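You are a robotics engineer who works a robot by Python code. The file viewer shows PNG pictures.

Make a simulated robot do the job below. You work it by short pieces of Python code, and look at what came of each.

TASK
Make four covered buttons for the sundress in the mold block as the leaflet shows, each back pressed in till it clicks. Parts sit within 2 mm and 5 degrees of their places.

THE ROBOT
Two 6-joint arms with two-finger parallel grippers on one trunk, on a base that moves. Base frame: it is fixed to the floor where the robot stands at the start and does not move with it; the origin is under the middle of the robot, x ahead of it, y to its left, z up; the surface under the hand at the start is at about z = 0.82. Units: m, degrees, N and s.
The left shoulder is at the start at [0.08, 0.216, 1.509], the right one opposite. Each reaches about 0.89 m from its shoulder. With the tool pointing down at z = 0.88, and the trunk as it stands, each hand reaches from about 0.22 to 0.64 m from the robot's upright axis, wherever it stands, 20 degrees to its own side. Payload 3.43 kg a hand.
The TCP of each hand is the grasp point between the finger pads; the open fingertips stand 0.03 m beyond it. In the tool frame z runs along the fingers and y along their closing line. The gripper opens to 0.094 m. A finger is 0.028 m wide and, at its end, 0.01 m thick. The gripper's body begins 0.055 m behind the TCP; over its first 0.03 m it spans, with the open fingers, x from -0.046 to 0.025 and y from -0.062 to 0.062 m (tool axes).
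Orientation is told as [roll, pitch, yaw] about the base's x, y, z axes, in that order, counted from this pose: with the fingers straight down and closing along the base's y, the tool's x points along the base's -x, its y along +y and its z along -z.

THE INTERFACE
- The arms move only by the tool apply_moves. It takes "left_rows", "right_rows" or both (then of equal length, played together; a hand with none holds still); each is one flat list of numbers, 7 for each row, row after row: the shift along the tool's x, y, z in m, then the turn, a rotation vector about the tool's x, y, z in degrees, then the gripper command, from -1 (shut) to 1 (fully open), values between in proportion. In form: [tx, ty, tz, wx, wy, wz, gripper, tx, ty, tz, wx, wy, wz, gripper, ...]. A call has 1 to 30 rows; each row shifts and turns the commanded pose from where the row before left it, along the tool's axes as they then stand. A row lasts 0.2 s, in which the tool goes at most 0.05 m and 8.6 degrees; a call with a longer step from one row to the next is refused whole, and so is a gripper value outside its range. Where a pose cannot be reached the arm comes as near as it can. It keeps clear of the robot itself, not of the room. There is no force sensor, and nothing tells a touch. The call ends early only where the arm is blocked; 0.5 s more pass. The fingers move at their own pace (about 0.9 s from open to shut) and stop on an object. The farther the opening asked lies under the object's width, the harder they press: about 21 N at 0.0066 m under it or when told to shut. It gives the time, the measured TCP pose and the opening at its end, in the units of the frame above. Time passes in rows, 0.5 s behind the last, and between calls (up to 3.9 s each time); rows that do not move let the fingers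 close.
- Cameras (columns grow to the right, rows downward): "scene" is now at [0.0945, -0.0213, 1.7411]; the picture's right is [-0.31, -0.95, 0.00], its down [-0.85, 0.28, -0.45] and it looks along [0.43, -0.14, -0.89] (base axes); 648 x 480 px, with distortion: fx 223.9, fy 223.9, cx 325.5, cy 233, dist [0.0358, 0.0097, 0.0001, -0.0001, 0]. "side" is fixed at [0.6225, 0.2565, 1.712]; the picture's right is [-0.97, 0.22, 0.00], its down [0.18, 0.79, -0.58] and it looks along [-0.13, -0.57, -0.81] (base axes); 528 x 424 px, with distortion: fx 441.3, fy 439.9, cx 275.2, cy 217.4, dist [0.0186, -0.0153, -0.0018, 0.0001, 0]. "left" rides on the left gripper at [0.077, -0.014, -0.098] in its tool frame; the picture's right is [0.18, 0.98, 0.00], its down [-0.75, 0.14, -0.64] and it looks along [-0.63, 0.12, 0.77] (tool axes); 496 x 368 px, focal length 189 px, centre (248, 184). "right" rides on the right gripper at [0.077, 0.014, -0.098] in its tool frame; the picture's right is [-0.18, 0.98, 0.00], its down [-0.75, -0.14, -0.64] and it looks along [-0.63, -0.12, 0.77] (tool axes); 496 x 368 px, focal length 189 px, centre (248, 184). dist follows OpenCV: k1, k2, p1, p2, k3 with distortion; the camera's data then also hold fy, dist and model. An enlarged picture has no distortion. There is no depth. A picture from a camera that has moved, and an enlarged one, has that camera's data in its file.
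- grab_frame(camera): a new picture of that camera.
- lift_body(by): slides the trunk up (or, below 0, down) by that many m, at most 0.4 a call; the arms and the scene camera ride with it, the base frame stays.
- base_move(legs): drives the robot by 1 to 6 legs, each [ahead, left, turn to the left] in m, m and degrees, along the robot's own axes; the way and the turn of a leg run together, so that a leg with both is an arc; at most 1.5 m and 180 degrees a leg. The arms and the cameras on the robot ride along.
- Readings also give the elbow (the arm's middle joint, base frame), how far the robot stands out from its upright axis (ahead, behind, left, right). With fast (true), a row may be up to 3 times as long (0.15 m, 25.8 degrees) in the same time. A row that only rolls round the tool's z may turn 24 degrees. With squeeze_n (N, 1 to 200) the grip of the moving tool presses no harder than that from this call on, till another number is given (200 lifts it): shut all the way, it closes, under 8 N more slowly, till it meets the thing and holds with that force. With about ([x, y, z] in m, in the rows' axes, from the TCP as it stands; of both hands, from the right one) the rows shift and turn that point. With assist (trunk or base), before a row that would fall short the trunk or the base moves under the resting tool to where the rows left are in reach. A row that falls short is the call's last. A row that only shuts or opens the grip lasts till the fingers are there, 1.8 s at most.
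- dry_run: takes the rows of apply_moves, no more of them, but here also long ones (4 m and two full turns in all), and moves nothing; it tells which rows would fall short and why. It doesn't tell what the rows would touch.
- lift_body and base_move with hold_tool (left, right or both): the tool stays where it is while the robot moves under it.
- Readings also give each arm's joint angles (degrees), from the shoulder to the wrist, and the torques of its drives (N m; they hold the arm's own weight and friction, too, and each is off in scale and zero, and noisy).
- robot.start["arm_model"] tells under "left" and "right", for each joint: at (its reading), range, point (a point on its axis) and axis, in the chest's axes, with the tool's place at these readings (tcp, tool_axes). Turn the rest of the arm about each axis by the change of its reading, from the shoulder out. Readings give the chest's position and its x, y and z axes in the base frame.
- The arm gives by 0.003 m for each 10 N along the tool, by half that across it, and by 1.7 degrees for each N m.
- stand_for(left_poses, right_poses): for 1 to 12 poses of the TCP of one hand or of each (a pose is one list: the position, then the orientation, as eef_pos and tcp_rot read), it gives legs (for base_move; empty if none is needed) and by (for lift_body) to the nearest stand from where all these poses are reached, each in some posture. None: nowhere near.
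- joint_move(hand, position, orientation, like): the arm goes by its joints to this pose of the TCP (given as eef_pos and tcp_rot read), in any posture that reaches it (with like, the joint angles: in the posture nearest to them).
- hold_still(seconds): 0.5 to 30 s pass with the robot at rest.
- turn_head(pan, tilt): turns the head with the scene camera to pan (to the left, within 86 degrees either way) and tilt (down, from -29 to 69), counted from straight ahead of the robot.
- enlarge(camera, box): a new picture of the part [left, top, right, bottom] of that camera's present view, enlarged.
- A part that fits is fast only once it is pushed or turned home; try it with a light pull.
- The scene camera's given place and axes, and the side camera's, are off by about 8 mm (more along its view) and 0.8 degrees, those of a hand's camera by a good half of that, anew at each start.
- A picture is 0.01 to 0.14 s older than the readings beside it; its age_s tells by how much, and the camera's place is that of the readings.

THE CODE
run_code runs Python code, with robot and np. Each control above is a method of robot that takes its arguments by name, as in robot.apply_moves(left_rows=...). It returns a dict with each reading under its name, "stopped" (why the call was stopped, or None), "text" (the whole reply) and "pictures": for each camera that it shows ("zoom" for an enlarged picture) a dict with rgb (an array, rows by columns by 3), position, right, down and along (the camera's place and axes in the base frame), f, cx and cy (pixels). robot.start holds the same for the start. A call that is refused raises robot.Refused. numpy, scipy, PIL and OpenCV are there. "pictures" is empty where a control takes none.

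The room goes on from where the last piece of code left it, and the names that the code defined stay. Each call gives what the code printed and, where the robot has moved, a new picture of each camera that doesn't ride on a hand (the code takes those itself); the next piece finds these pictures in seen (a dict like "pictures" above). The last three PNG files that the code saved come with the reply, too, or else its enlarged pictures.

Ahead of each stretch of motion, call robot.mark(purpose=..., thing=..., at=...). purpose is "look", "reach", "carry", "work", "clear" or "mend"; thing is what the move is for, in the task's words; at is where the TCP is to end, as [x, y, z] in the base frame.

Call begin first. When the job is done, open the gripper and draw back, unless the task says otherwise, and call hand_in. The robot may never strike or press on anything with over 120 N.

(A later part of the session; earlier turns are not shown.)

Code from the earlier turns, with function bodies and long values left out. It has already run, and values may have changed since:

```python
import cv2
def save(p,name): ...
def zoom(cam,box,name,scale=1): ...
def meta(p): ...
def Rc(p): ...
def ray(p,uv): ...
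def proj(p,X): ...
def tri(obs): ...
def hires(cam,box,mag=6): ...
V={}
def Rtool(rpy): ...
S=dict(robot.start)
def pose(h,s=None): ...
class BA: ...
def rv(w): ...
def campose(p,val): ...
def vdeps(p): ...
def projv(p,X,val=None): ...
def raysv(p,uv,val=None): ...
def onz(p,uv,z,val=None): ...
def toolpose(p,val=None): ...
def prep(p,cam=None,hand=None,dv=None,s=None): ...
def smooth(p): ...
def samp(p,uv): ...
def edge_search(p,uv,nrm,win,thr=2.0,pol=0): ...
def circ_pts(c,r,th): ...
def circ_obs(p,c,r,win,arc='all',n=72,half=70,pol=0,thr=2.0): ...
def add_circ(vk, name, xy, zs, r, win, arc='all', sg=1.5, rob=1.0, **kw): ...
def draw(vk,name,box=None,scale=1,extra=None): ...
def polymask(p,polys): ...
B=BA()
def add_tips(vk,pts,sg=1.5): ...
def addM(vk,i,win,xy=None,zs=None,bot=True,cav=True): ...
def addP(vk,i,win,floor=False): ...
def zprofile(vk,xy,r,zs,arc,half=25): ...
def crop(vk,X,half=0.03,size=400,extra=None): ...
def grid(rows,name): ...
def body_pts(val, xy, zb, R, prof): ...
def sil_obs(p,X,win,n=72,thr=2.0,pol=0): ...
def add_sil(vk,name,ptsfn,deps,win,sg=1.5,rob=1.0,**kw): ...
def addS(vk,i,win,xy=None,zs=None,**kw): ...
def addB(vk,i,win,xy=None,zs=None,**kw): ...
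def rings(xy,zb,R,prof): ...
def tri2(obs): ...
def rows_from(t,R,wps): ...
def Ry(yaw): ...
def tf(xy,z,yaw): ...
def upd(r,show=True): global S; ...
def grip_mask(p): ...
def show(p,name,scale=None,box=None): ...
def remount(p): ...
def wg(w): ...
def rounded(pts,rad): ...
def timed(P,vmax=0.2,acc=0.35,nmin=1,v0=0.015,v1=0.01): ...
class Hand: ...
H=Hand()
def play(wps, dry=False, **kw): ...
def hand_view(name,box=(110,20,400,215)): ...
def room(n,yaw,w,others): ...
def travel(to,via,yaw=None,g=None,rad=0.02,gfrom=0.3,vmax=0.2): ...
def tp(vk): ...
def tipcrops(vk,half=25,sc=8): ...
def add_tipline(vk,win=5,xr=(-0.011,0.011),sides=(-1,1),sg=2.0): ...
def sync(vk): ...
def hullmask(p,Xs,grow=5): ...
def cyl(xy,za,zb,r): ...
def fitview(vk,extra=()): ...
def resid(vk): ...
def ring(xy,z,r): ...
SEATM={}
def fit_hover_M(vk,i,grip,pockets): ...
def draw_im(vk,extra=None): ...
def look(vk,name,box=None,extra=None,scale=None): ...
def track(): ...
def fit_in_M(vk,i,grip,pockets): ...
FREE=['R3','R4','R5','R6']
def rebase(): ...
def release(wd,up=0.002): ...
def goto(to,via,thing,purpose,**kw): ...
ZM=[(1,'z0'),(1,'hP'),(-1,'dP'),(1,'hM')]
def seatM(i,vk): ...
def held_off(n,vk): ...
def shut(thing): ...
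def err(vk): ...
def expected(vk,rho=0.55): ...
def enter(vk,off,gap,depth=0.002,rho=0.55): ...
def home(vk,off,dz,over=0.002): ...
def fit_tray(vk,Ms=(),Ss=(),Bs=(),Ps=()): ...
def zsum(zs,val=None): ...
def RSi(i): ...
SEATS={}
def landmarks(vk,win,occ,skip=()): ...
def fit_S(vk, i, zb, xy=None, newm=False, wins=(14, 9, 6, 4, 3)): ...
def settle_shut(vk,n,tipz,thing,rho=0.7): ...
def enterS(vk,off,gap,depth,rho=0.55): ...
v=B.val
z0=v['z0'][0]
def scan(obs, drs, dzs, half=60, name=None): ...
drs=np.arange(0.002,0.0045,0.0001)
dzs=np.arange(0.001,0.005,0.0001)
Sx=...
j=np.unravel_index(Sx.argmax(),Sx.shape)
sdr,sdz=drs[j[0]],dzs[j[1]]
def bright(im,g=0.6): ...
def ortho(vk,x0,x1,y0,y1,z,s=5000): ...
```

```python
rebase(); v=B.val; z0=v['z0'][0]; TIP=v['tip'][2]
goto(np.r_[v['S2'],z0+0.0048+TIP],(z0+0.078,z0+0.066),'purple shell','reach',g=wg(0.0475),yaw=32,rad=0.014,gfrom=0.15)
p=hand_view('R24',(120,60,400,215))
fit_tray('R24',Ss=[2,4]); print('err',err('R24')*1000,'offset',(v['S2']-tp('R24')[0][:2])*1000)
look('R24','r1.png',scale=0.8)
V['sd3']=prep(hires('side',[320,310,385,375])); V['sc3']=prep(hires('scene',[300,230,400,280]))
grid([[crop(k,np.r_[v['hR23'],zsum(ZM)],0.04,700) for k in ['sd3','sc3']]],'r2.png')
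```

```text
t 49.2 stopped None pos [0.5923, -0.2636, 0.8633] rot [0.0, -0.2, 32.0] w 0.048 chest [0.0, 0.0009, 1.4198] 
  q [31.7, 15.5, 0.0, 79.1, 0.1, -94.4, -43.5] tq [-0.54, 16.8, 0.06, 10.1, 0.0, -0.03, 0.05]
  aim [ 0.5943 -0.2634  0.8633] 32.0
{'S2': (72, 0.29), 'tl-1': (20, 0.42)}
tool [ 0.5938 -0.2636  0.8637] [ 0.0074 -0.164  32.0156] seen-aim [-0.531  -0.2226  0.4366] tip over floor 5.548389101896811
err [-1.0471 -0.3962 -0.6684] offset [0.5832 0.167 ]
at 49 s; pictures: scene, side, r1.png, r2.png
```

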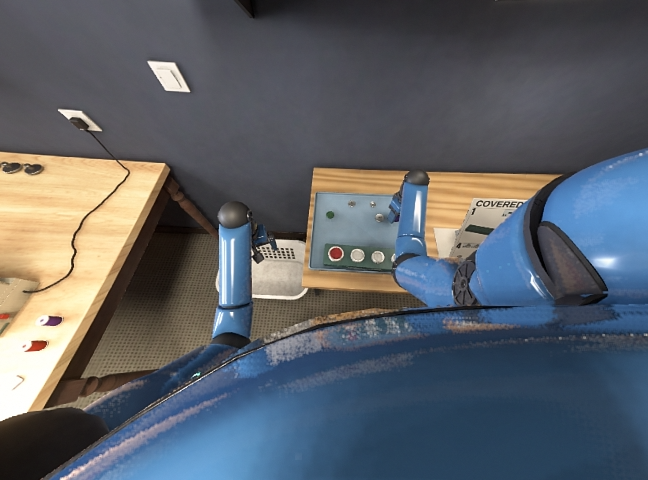

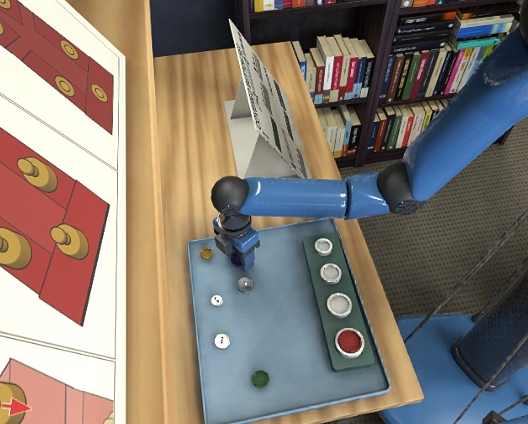

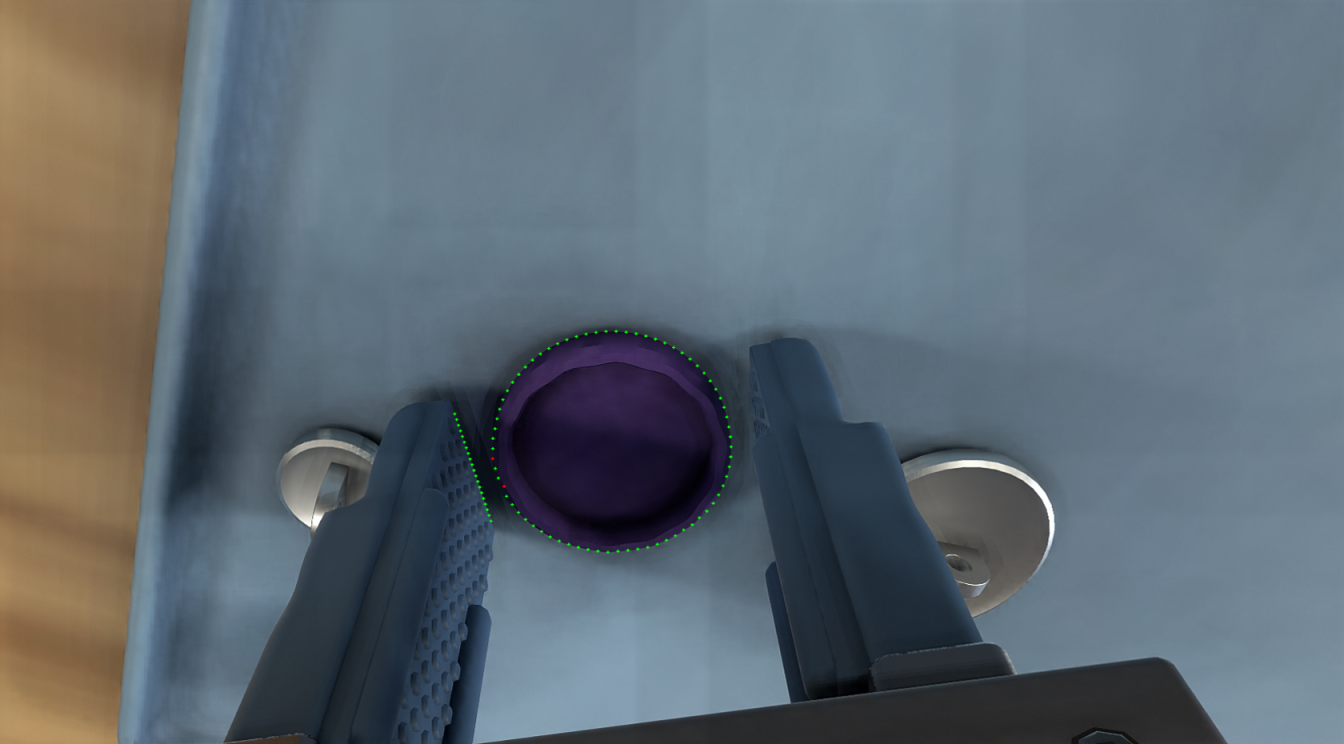

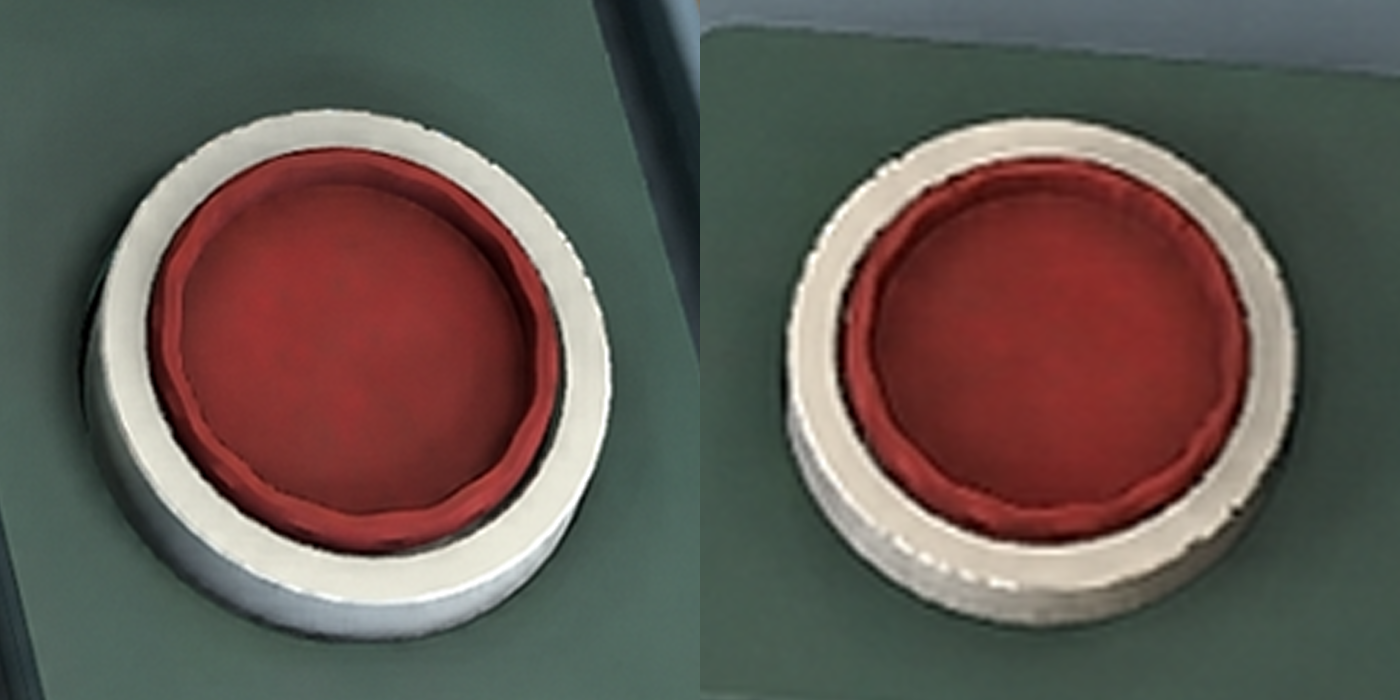

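```python
settle_shut('R24','S2',0.0050,'purple shell')
assert abs(S['right_gripper_width']-0.039)<0.002
rebase(); grip=0.0051+TIP; zt=z0+grip+0.044
goto(np.r_[v['m2'],zsum(ZM)+grip+0.003],(zt,zt),'purple shell','carry',rad=0.014)
p=hand_view('R25',(90,60,420,215)); FREE.append('R25')
off,gap=fit_S('R25',2,toolpose(p)[0][2]-grip)
look('R25','r2.png',scale=0.75)
```

```text
t 50.5 stopped None pos [0.5923, -0.2636, 0.8634] rot [0.0, -0.3, 31.9] w 0.039 chest [0.0, 0.0008, 1.4198] 
  q [31.7, 15.5, 0.0, 79.1, 0.1, -94.5, -43.5] tq [-0.41, 17.39, 0.32, 9.76, 0.09, -0.08, 0.09]
  aim [ 0.5939 -0.2635  0.8636] 32.0
t 53.2 stopped None pos [0.4102, -0.0945, 0.8982] rot [0.0, -0.1, 32.2] w 0.039 chest [-0.0001, 0.0008, 1.4198] 
  q [3.2, -12.9, 0.0, 117.7, 0.1, -104.7, -15.0] tq [-0.2, 5.99, 0.33, 9.36, 0.05, -0.02, 0.04]
  aim [ 0.4109 -0.0937  0.8981] 32.0
{'S2': (49, 0.32), 'M1o': (29, 0.15), 'M2o': (24, 0.16), 'M2i': (23, 1.78), 'M3o': (72, 0.17), 'M3i': (72, 0.14)}
tool [ 0.4104 -0.0947  0.898 ] [ 0.0574 -0.0797 32.0636] err [-1.1734 -1.2208 -1.2129]
rel tool mm [0.5721 0.3121] tip over shell bottom 5.3334484835411144 tip over mold 8.08174750848989
to mold mm [0.0186 0.7046] gap mm 2.748299024948775 mold in pocket [-0.002   0.2885]
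at 53 s; pictures: scene, side, r2.png
```

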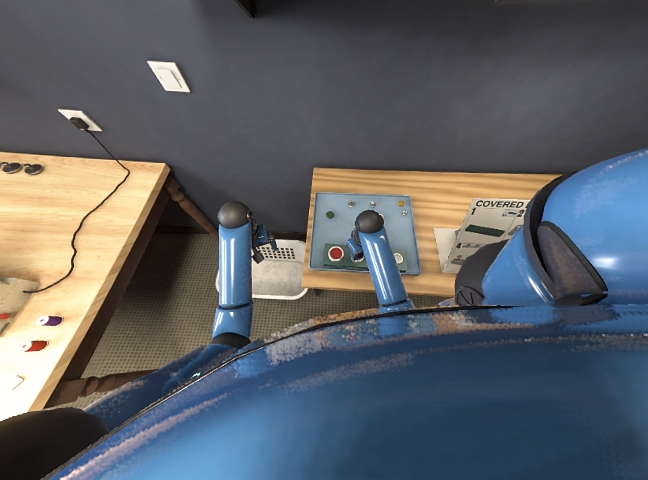

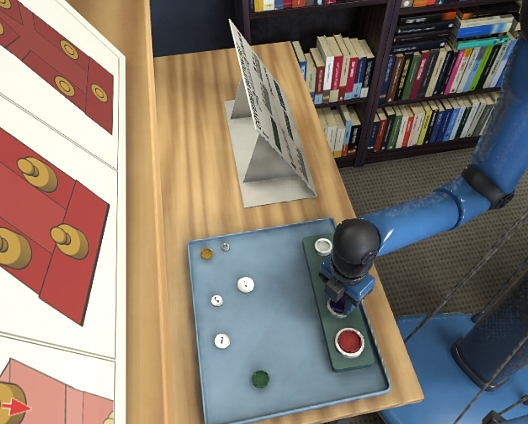

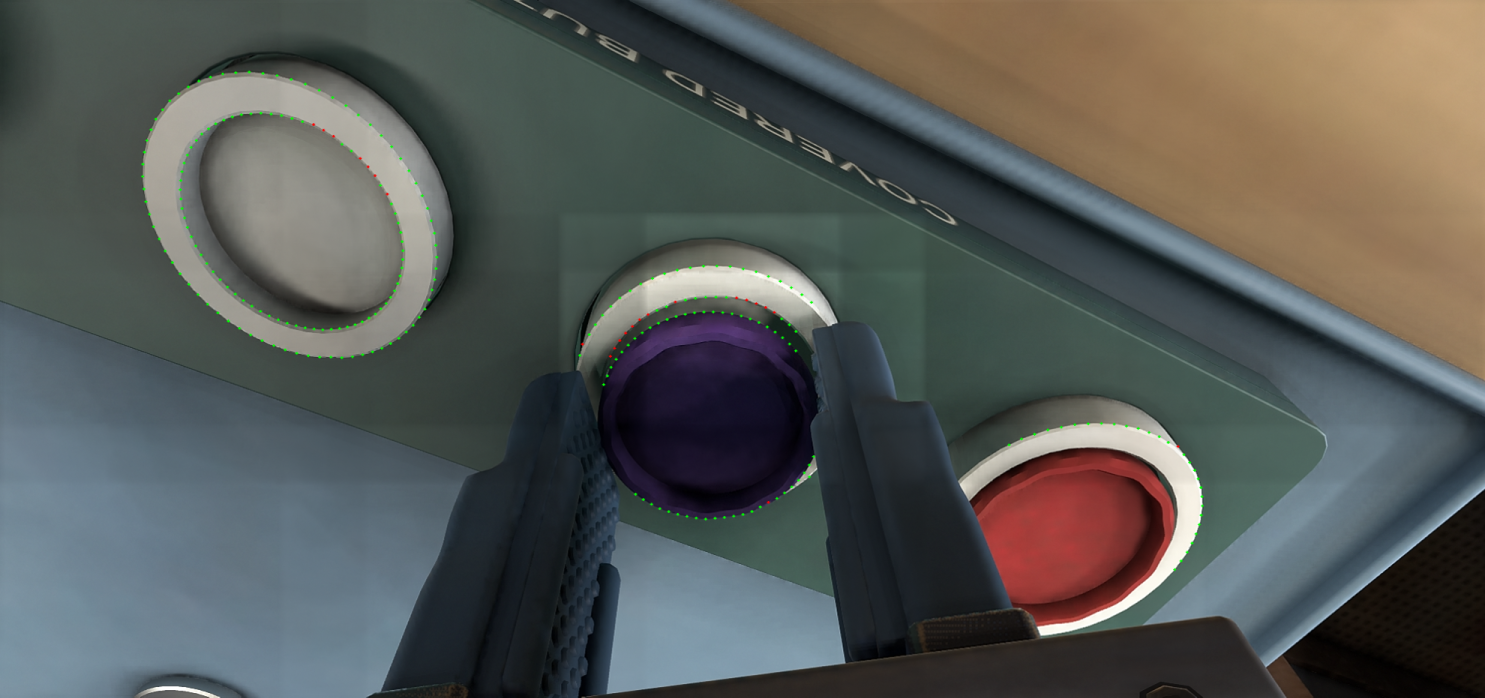

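```python
def place_shell(i,vk,off,gap,name,wopen,box):
    n=int(vk[1:]); v=B.val
    tipb=tp(vk)[0][2]-v['tip'][2]-v['hz'+vk][0]
    enterS(vk,off,gap,tipb-0.0011)
    k1,k2=f'R{n+1}',f'R{n+2}'
    p=hand_view(k1,box); off,gap=fit_S(k1,i,toolpose(p)[0][2]-tipb-v['tip'][2],newm=True)
    if gap>-0.0027: look(k1,'r2.png',scale=0.75); return off,gap
    rebase(); robot.mark(purpose='clear',thing=name,at=H.t.tolist()); play(release(wopen,up=0))
    p=hand_view(k2,box); off,gap=fit_S(k2,i,zsum(ZM)-0.0055,xy=v[SEATM[i][0]],newm=True)
    SEATS[i]=('h'+k2,[(1,'hz'+k2)]); look(k2,'r2.png',scale=0.75); return off,gap
off,gap=place_shell(2,'R25',off,gap,'purple shell',0.046,(90,60,420,215))
```

```text
t 54.2 stopped None pos [0.4101, -0.0936, 0.8919] rot [0.0, -0.1, 32.2] w 0.039 chest [-0.0004, 0.0009, 1.4198] 
  q [3.0, -13.0, 0.0, 116.6, 0.0, -103.4, -14.8] tq [-0.36, 4.72, 0.12, 7.87, -0.01, 0.09, 0.03]
  aim [ 0.4104 -0.094   0.891 ] 32.0
{'S2': (32, 0.22), 'M1o': (26, 0.23), 'M2o': (39, 0.16), 'M3o': (72, 0.18), 'M3i': (72, 0.13), 'M2i': (7, 0.13)}
tool [ 0.4104 -0.0935  0.8913] [ 0.0048 -0.1445 32.0801] err [-0.9295 -0.254  -0.8285]
rel tool mm [0.6537 0.3516] tip over shell bottom 5.342144580859909 tip over mold 1.4245103684153992
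to mold mm [-0.0994 -0.5822] gap mm -3.9176342124445096 mold in pocket [-0.0467  0.2771]
t 55.3 stopped None pos [0.4094, -0.0932, 0.8906] rot [-0.1, 0.0, 32.2] w 0.05 chest [-0.0002, 0.0009, 1.4198] 
  q [3.0, -13.0, 0.0, 116.5, 0.0, -103.3, -14.8] tq [-0.49, 6.47, 0.06, 10.0, 0.13, -0.15, 0.02]
  aim [ 0.4107 -0.0935  0.8911] 32.0
{'S2': (38, 0.36), 'M1o': (23, 0.17), 'M2o': (50, 0.34), 'M3o': (72, 0.18), 'M3i': (72, 0.15)}
tool [ 0.4106 -0.0937  0.8902] [-0.038  -0.0718 32.0945] err [-0.7123 -0.5098 -1.9699]
rel tool mm [-0.1891  0.1732] tip over shell bottom 5.031144936080367 tip over mold 0.24718169155157899
to mold mm [ 0.686  -0.0542] gap mm -4.783963244528788 mold in pocket [0.111  0.3651]
at 55 s; pictures: scene, side, r2.png
```

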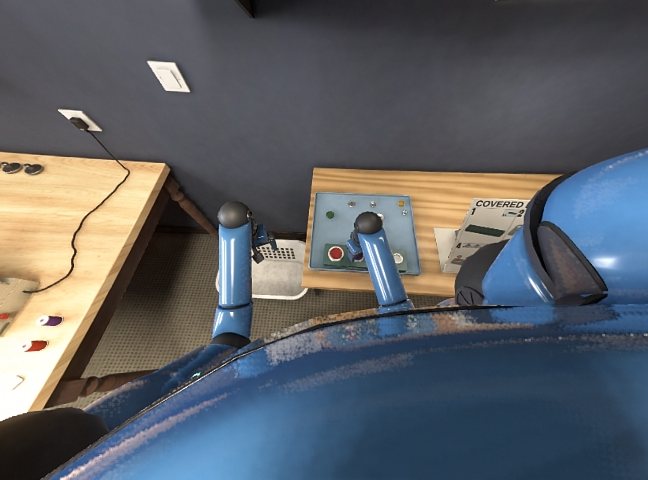

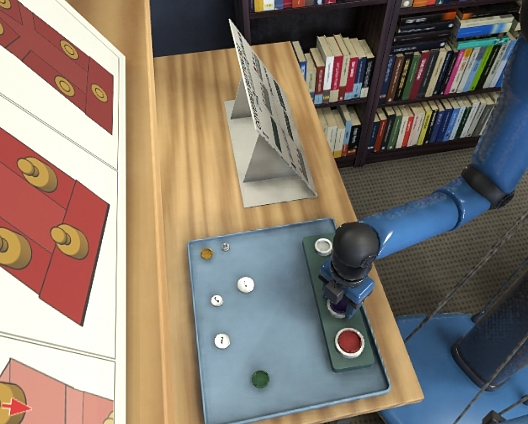

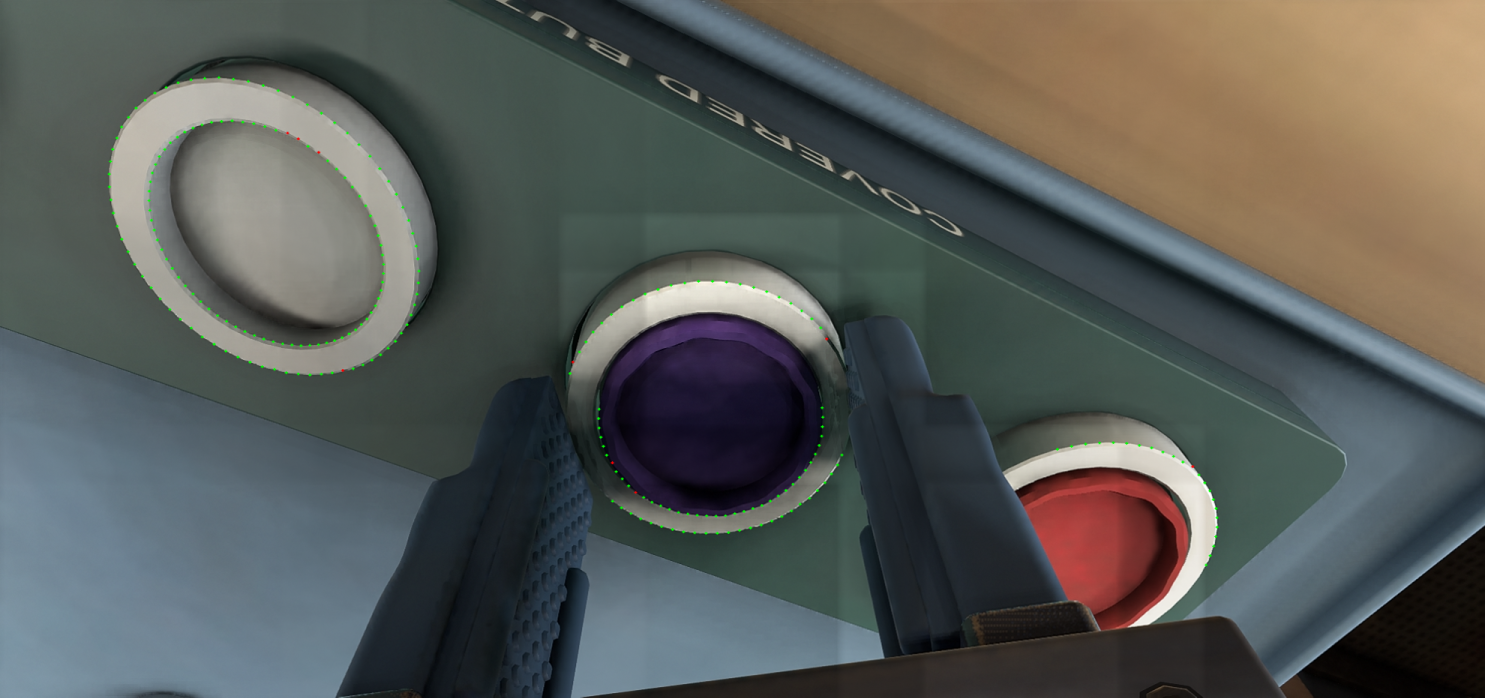

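```python
p=V['R27']; q=hires('right',[200,100,300,185]); q=remount(prep(q,dv='dR27'))
V['sd4']=prep(hires('side',[305,270,375,335]))
grid([[bright(crop('R27',np.r_[v['hR27'],zsum(ZM)],0.04,700)),crop('sd4',np.r_[v['hR27'],zsum(ZM)],0.045,700)]],'a.png')
V['tmp']=q; show(bright(crop('tmp',np.r_[v['hR27'],zsum(ZM)],0.04,700)),'b.png'); V.pop('tmp');
```

```text
at 55 s; pictures: a.png, b.png
```

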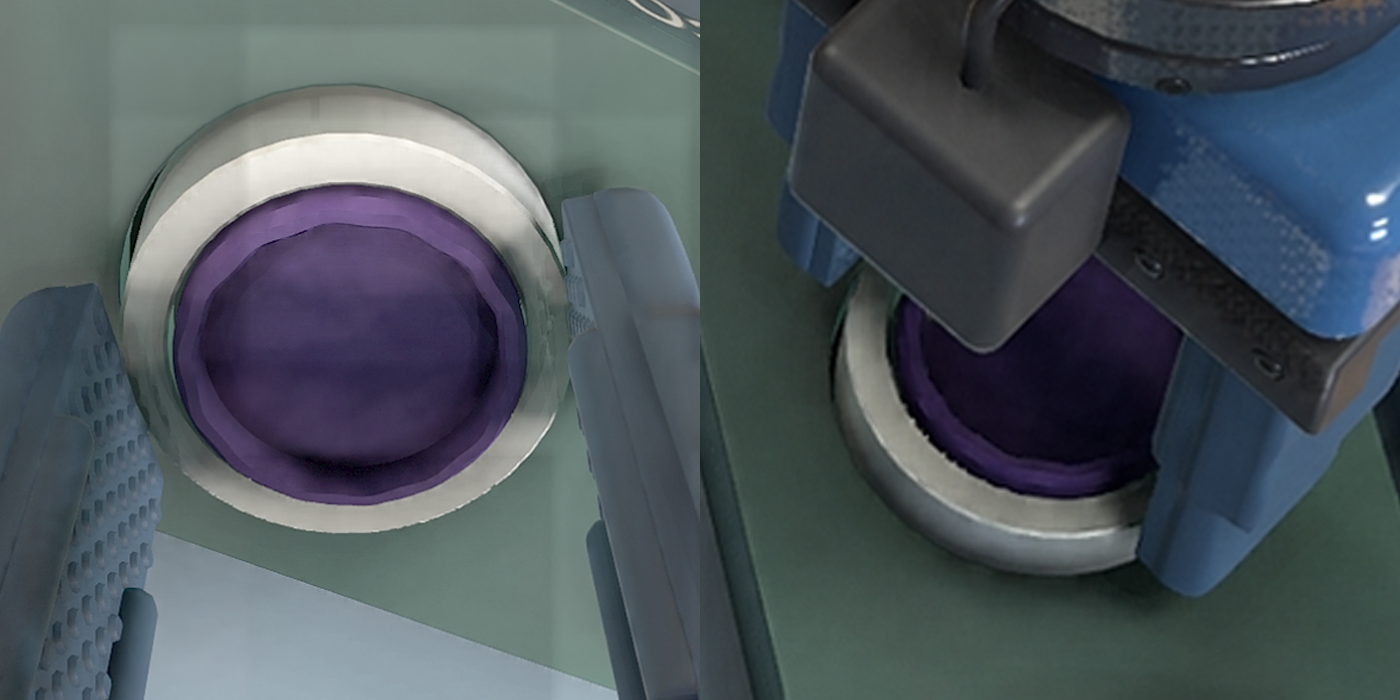

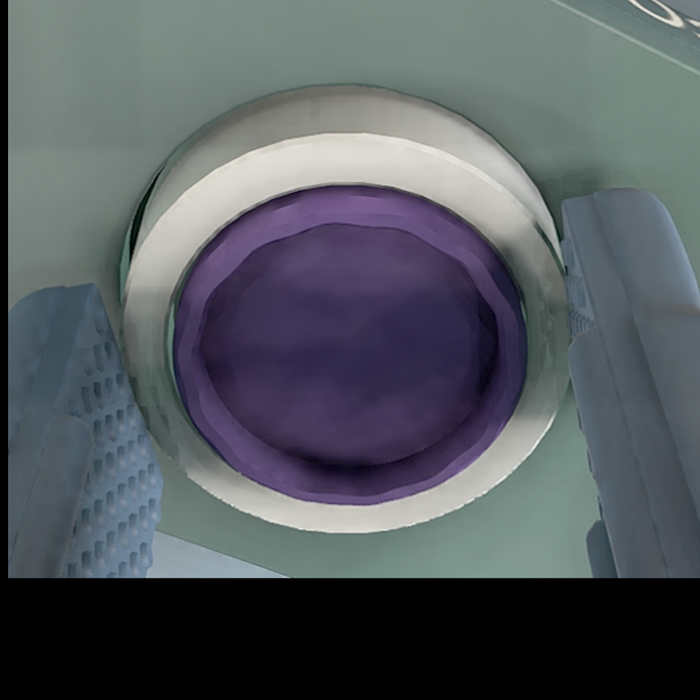

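```python
rebase(); v=B.val; z0=v['z0'][0]; TIP=v['tip'][2]
robot.mark(purpose='clear',thing='purple shell',at=H.t.tolist()); play(release(0.058,up=0))
goto(np.r_[v['S3'],z0+0.0046+TIP],(z0+0.078,z0+0.064),'green shell','reach',g=wg(0.044),rad=0.014,gfrom=0.15)
p=hand_view('R28',(120,60,400,215))
fit_tray('R28',Ss=[3]); print('err',err('R28')*1000,'offset',(v['S3']-tp('R28')[0][:2])*1000)
look('R28','r1.png',scale=0.7)
V['sd5']=prep(hires('side',[305,270,385,375])); V['sc5']=prep(hires('scene',[300,230,400,280]))
grid([[crop(k,np.r_[v['hR27'],zsum(ZM)],0.04,700) for k in ['sd5','sc5']]],'r2.png')
```

```text
t 56.1 stopped None pos [0.4097, -0.0931, 0.8905] rot [-0.1, 0.0, 32.2] w 0.0579 chest [-0.0003, 0.0009, 1.4198] 
  q [3.0, -12.9, 0.0, 116.4, 0.0, -103.3, -14.8] tq [-0.58, 5.59, 0.07, 9.68, 0.05, -0.11, 0.08]
  aim [ 0.4107 -0.0935  0.8911] 32.0
t 58.4 stopped None pos [0.6009, 0.0122, 0.8636] rot [0.0, 0.0, 32.2] w 0.0435 chest [-0.0002, 0.0008, 1.4198] 
  q [-2.4, 22.0, 0.0, 69.4, 0.0, -91.4, -9.5] tq [-0.7, 19.35, 0.08, 9.94, 0.02, 0.02, 0.08]
  aim [0.6014 0.0125 0.8627] 32.0
{'S3': (68, 0.32), 'tl-1': (20, 0.34)}
tool [0.6018 0.0135 0.864 ] [-0.0245 -0.0495 32.111 ] seen-aim [0.3993 0.9763 1.2763] tip over floor 5.640669752088989
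err [-0.2093  0.7069  0.2168] offset [-0.5363 -0.9962]
at 58 s; pictures: scene, side, r1.png, r2.png
```

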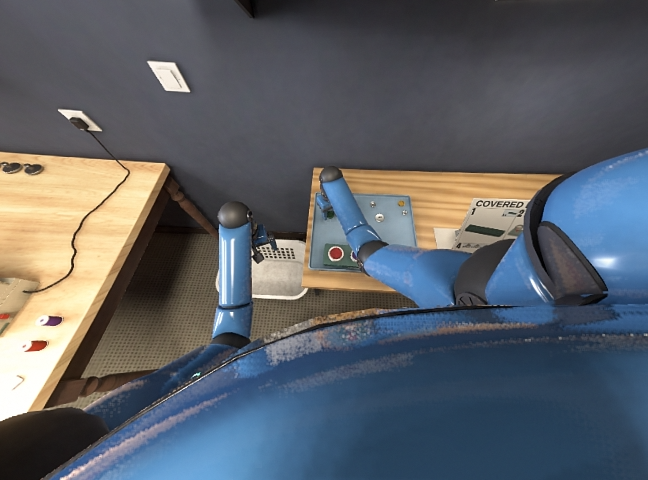

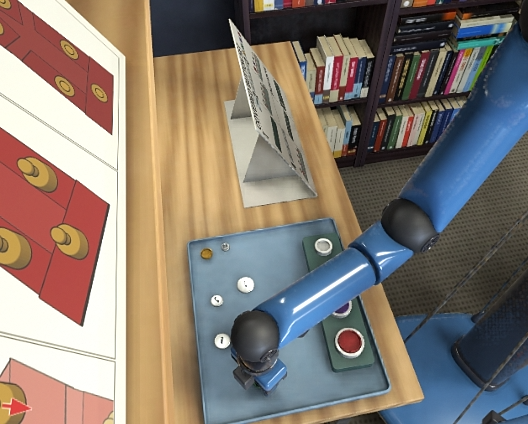

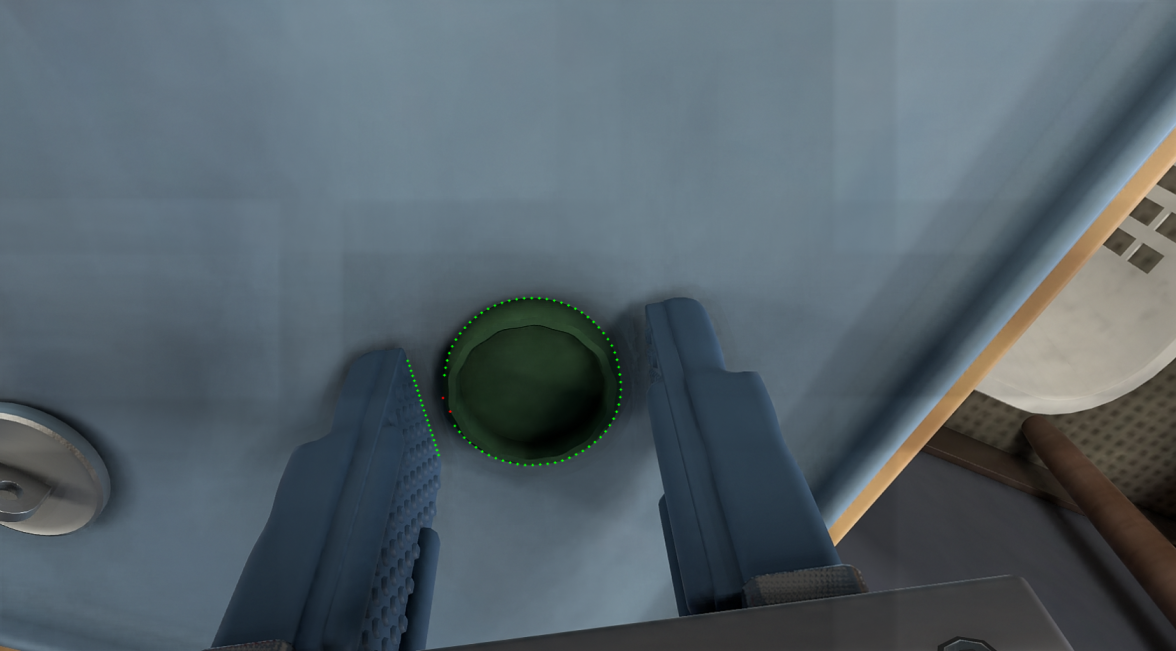

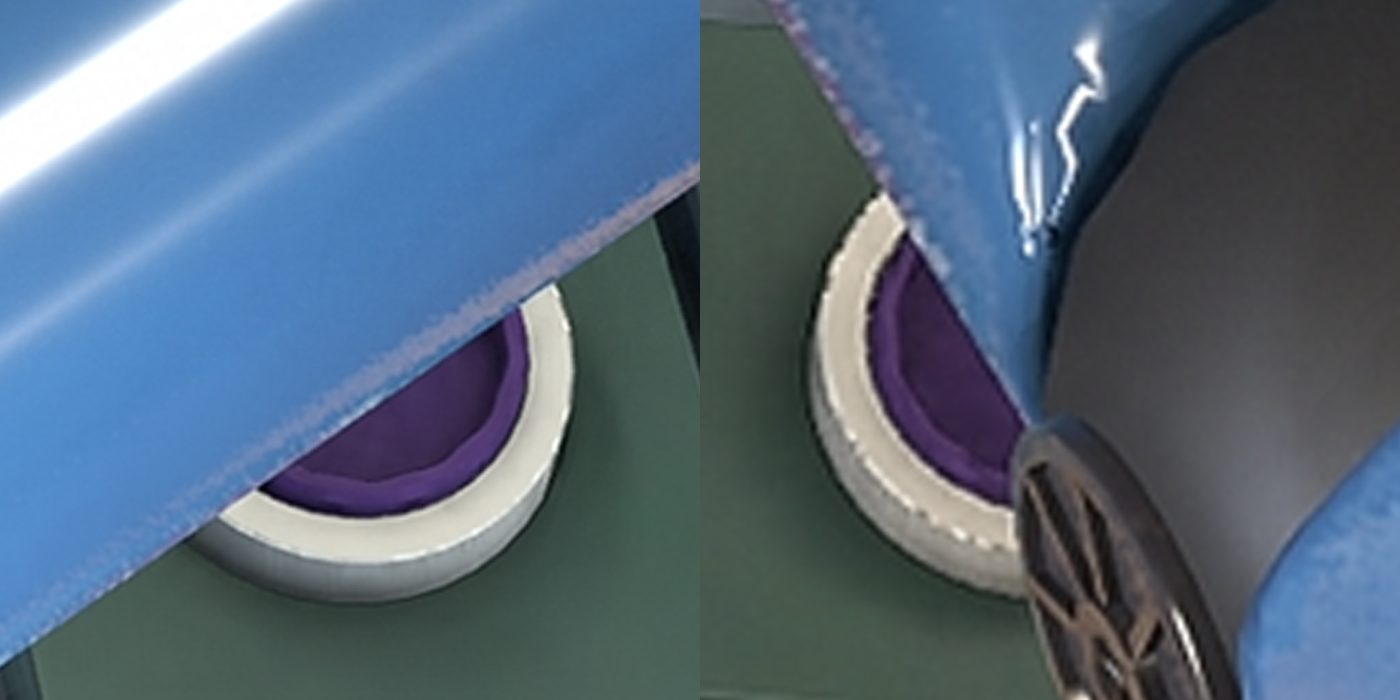

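```python
settle_shut('R28','S3',0.0050,'green shell')
assert abs(S['right_gripper_width']-0.033)<0.002
rebase(); grip=0.0050+TIP; zt=z0+grip+0.045
goto(np.r_[v['m3'],zsum(ZM)+grip+0.003],(zt,zt),'green shell','carry',rad=0.014)
p=hand_view('R29',(110,60,470,225)); FREE.append('R29')
B.add('m2b',v[SEATM[2][0]],0.0005); SEATM[2]=('m2b',ZM)
off,gap=fit_S('R29',3,toolpose(p)[0][2]-grip)
look('R29','r2.png',scale=0.7)
```

```text
t 59.5 stopped None pos [0.6013, 0.0125, 0.8638] rot [-0.1, 0.0, 32.2] w 0.0327 chest [-0.0001, 0.001, 1.4198] 
  q [-2.4, 22.1, 0.0, 69.4, 0.0, -91.4, -9.5] tq [-0.28, 20.38, 0.32, 9.57, 0.04, -0.1, 0.07]
  aim [0.6017 0.0132 0.8636] 32.0
t 62.4 stopped None pos [0.4045, -0.1688, 0.8975] rot [-0.1, 0.0, 32.2] w 0.0327 chest [0.0, 0.0009, 1.4198] 
  q [19.1, -15.6, 0.0, 119.9, 0.0, -104.2, -30.9] tq [-0.51, 3.97, 0.12, 9.56, 0.0, 0.04, 0.13]
  aim [ 0.4063 -0.1697  0.8981] 32.0
{'S3': (45, 0.38), 'M2o': (32, 0.17), 'M3o': (22, 0.7), 'M3i': (22, 1.1), 'M4o': (72, 0.14), 'M4i': (72, 0.15)}
tool [ 0.4057 -0.1691  0.8976] [-0.0483 -0.045  32.1334] err [-1.1197  0.3689 -1.4482]
rel tool mm [-0.6653 -0.4264] tip over shell bottom 4.284918091787104 tip over mold 7.445417959969225
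to mold mm [ 1.1686 -0.1323] gap mm 3.1604998681821206 mold in pocket [-0.0361  0.1398]
at 62 s; pictures: scene, side, r2.png
```

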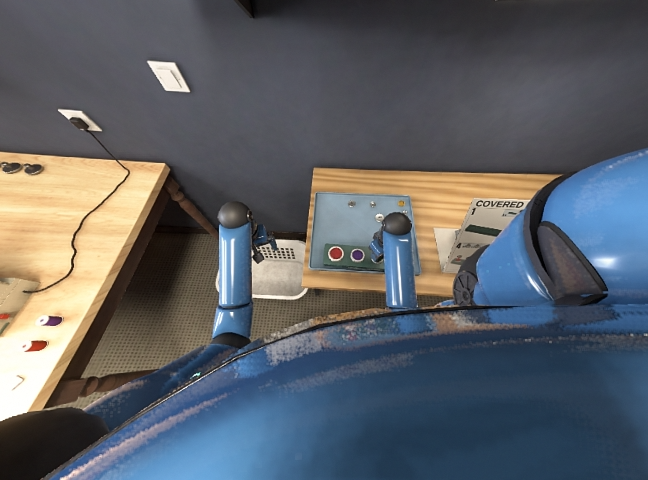

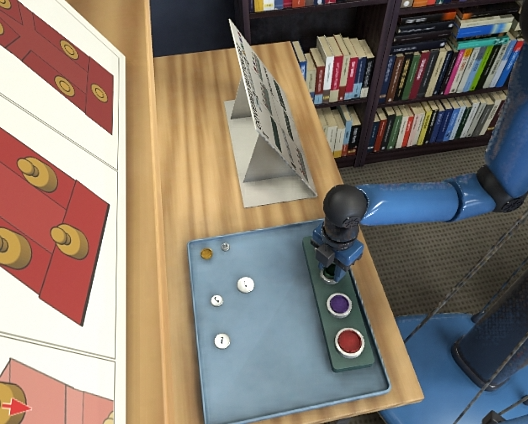

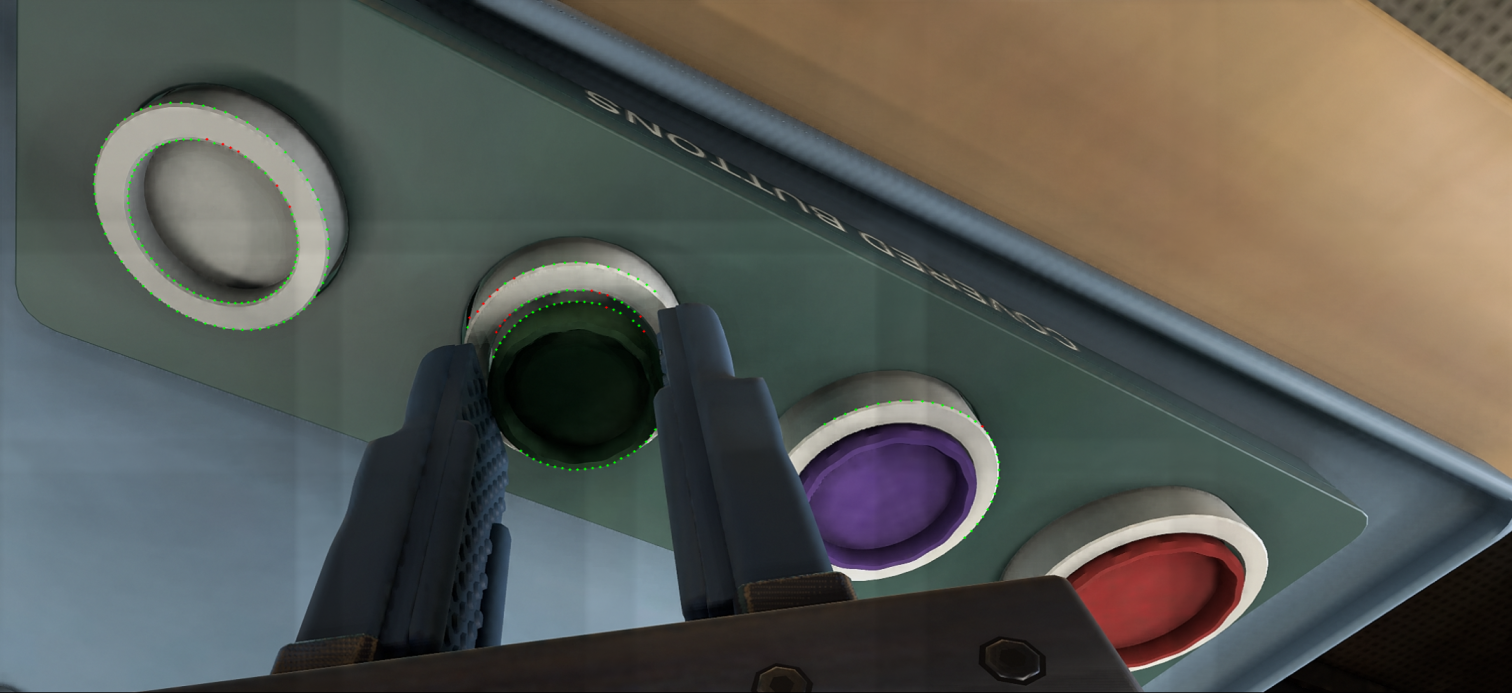

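```python
off=off-np.array([0.00015,0.0001]); 
B.val['hzR29']-=0.0004; gap-=0.0004
off,gap=place_shell(3,'R29',off,gap,'green shell',0.052,(110,60,470,225))
```

```text
t 63.3 stopped None pos [0.4071, -0.1701, 0.8916] rot [0.0, 0.0, 32.2] w 0.0327 chest [-0.0004, 0.0009, 1.4198] 
  q [19.1, -15.5, 0.0, 118.7, 0.0, -103.1, -30.9] tq [-0.16, 3.93, 0.0, 7.9, 0.13, -0.02, -0.01]
  aim [ 0.4067 -0.1694  0.8913] 32.0
{'S3': (38, 0.29), 'M2o': (28, 0.16), 'M3o': (35, 0.25), 'M3i': (19, 1.65), 'M4o': (72, 0.15), 'M4i': (72, 0.15)}
tool [ 0.4067 -0.1692  0.8914] [ 0.0115 -0.0006 32.1074] err [-0.9216  0.2917 -1.1821]
rel tool mm [0.3616 0.129 ] tip over shell bottom 5.836283223517258 tip over mold 1.159182057631214
to mold mm [-0.8955 -0.525 ] gap mm -4.677101165886044 mold in pocket [-0.0892  0.2421]
t 64.1 stopped None pos [0.4073, -0.1701, 0.8913] rot [0.0, 0.0, 32.2] w 0.052 chest [-0.0002, 0.0009, 1.4198] 
  q [19.1, -15.5, 0.0, 118.7, 0.0, -103.1, -30.9] tq [-0.51, 3.75, 0.53, 9.37, 0.1, 0.05, 0.08]
  aim [ 0.407  -0.1697  0.8915] 32.0
{'S3': (39, 0.23), 'M2o': (23, 0.16), 'M3o': (68, 0.16), 'M4o': (72, 0.14), 'M4i': (72, 0.13)}
tool [ 0.4068 -0.1692  0.891 ] [ 0.0231  0.012  32.106 ] err [-0.784   0.3173 -1.5843]
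rel tool mm [-1.1077 -0.3283] tip over shell bottom 5.934361145393696 tip over mold 0.7426576636082594
to mold mm [ 0.4781 -0.1274] gap mm -5.191703481785437 mold in pocket [-0.0521  0.2107]
at 64 s; pictures: scene, side, r2.png
```

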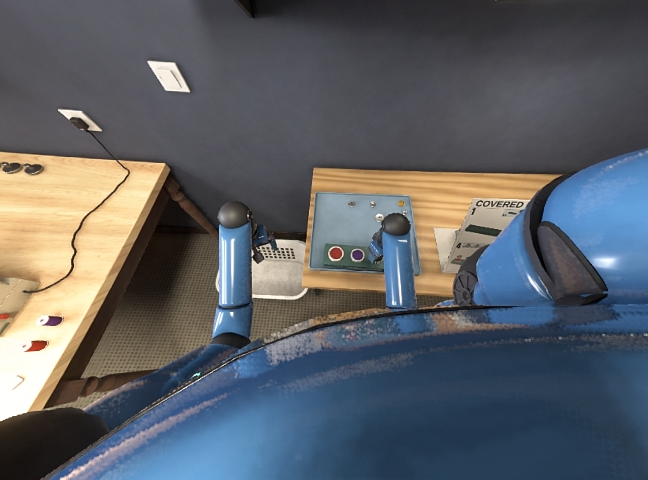

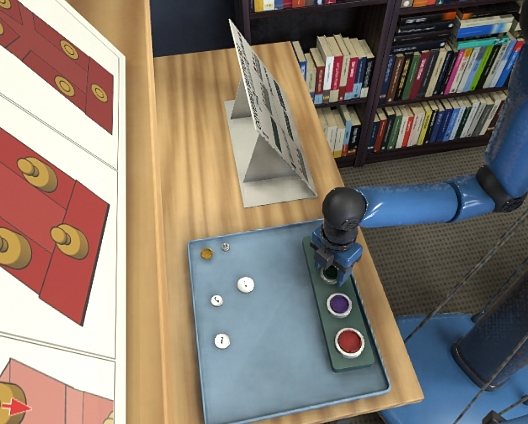

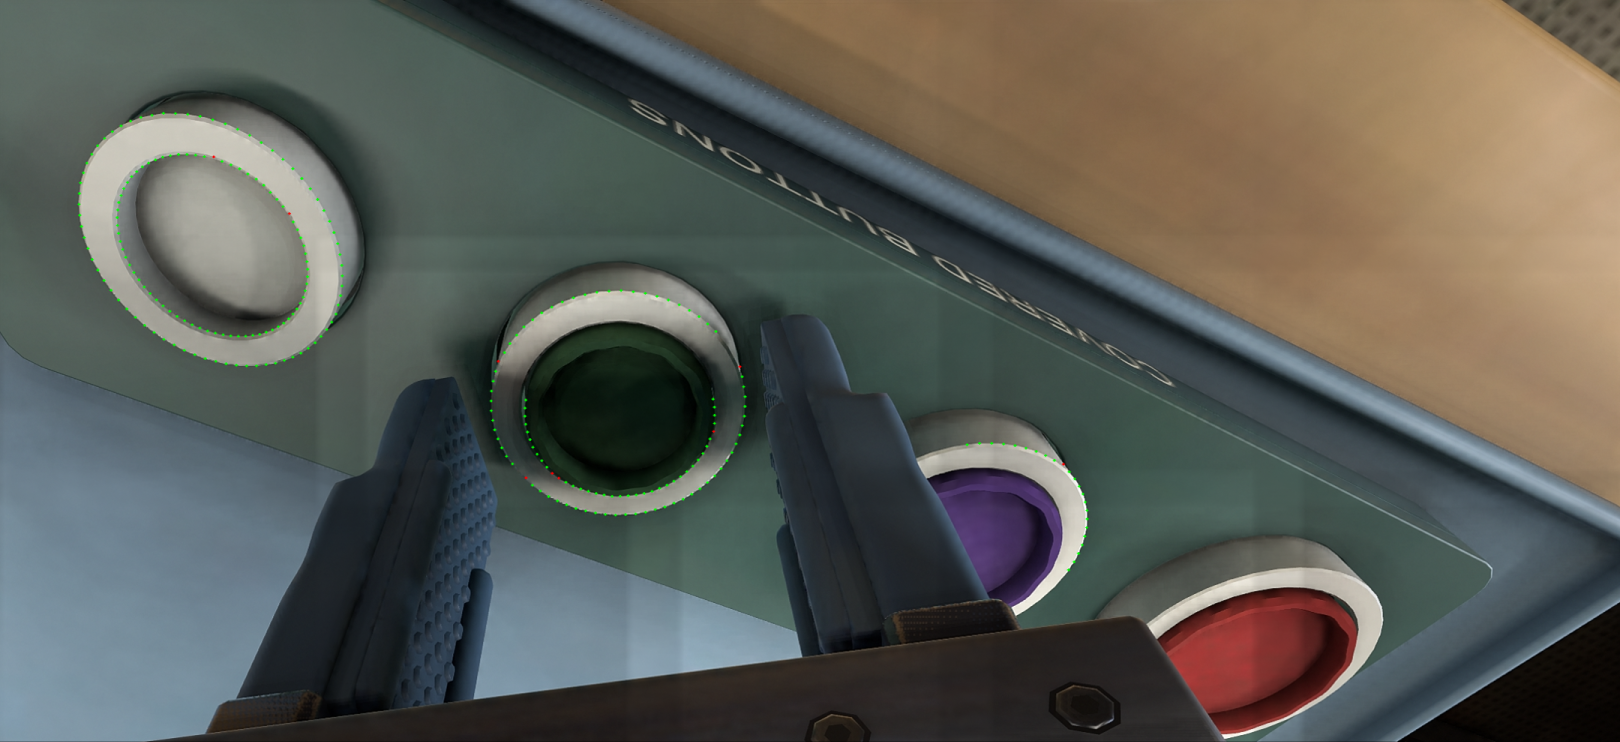

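```python
rebase(); v=B.val; z0=v['z0'][0]; TIP=v['tip'][2]
goto(np.r_[v['S4'],z0+0.0046+TIP],(z0+0.078,z0+0.068),'yellow shell','reach',g=wg(0.036),yaw=45,rad=0.014,gfrom=0.15)
p=hand_view('R32',(120,30,420,215))
fit_tray('R32',Ss=[4]); print('err',err('R32')*1000,'offset',(v['S4']-tp('R32')[0][:2])*1000)
look('R32','r1.png',scale=0.75)
V['sd6']=prep(hires('side',[300,235,385,375])); show(V['sd6'],'r2.png')
```

```text
t 67.0 stopped None pos [0.6656, -0.2961, 0.8643] rot [-0.1, 0.0, 44.8] w 0.0359 chest [-0.0001, 0.0008, 1.4198] 
  q [33.5, 30.3, 0.0, 56.2, 0.0, -86.4, -58.1] tq [-0.31, 22.68, 0.19, 10.27, 0.04, -0.04, 0.1]
  aim [ 0.6666 -0.2956  0.863 ] 45.0
{'S4': (72, 0.3), 'tl-1': (20, 0.11)}
tool [ 0.6657 -0.2962  0.8638] [-0.0754 -0.0173 44.8267] seen-aim [-0.8852 -0.5894  0.8251] tip over floor 5.321123983378584
err [-1.4996 -0.7905 -0.1697] offset [0.8381 0.6267]
at 67 s; pictures: scene, side, r1.png, r2.png
```

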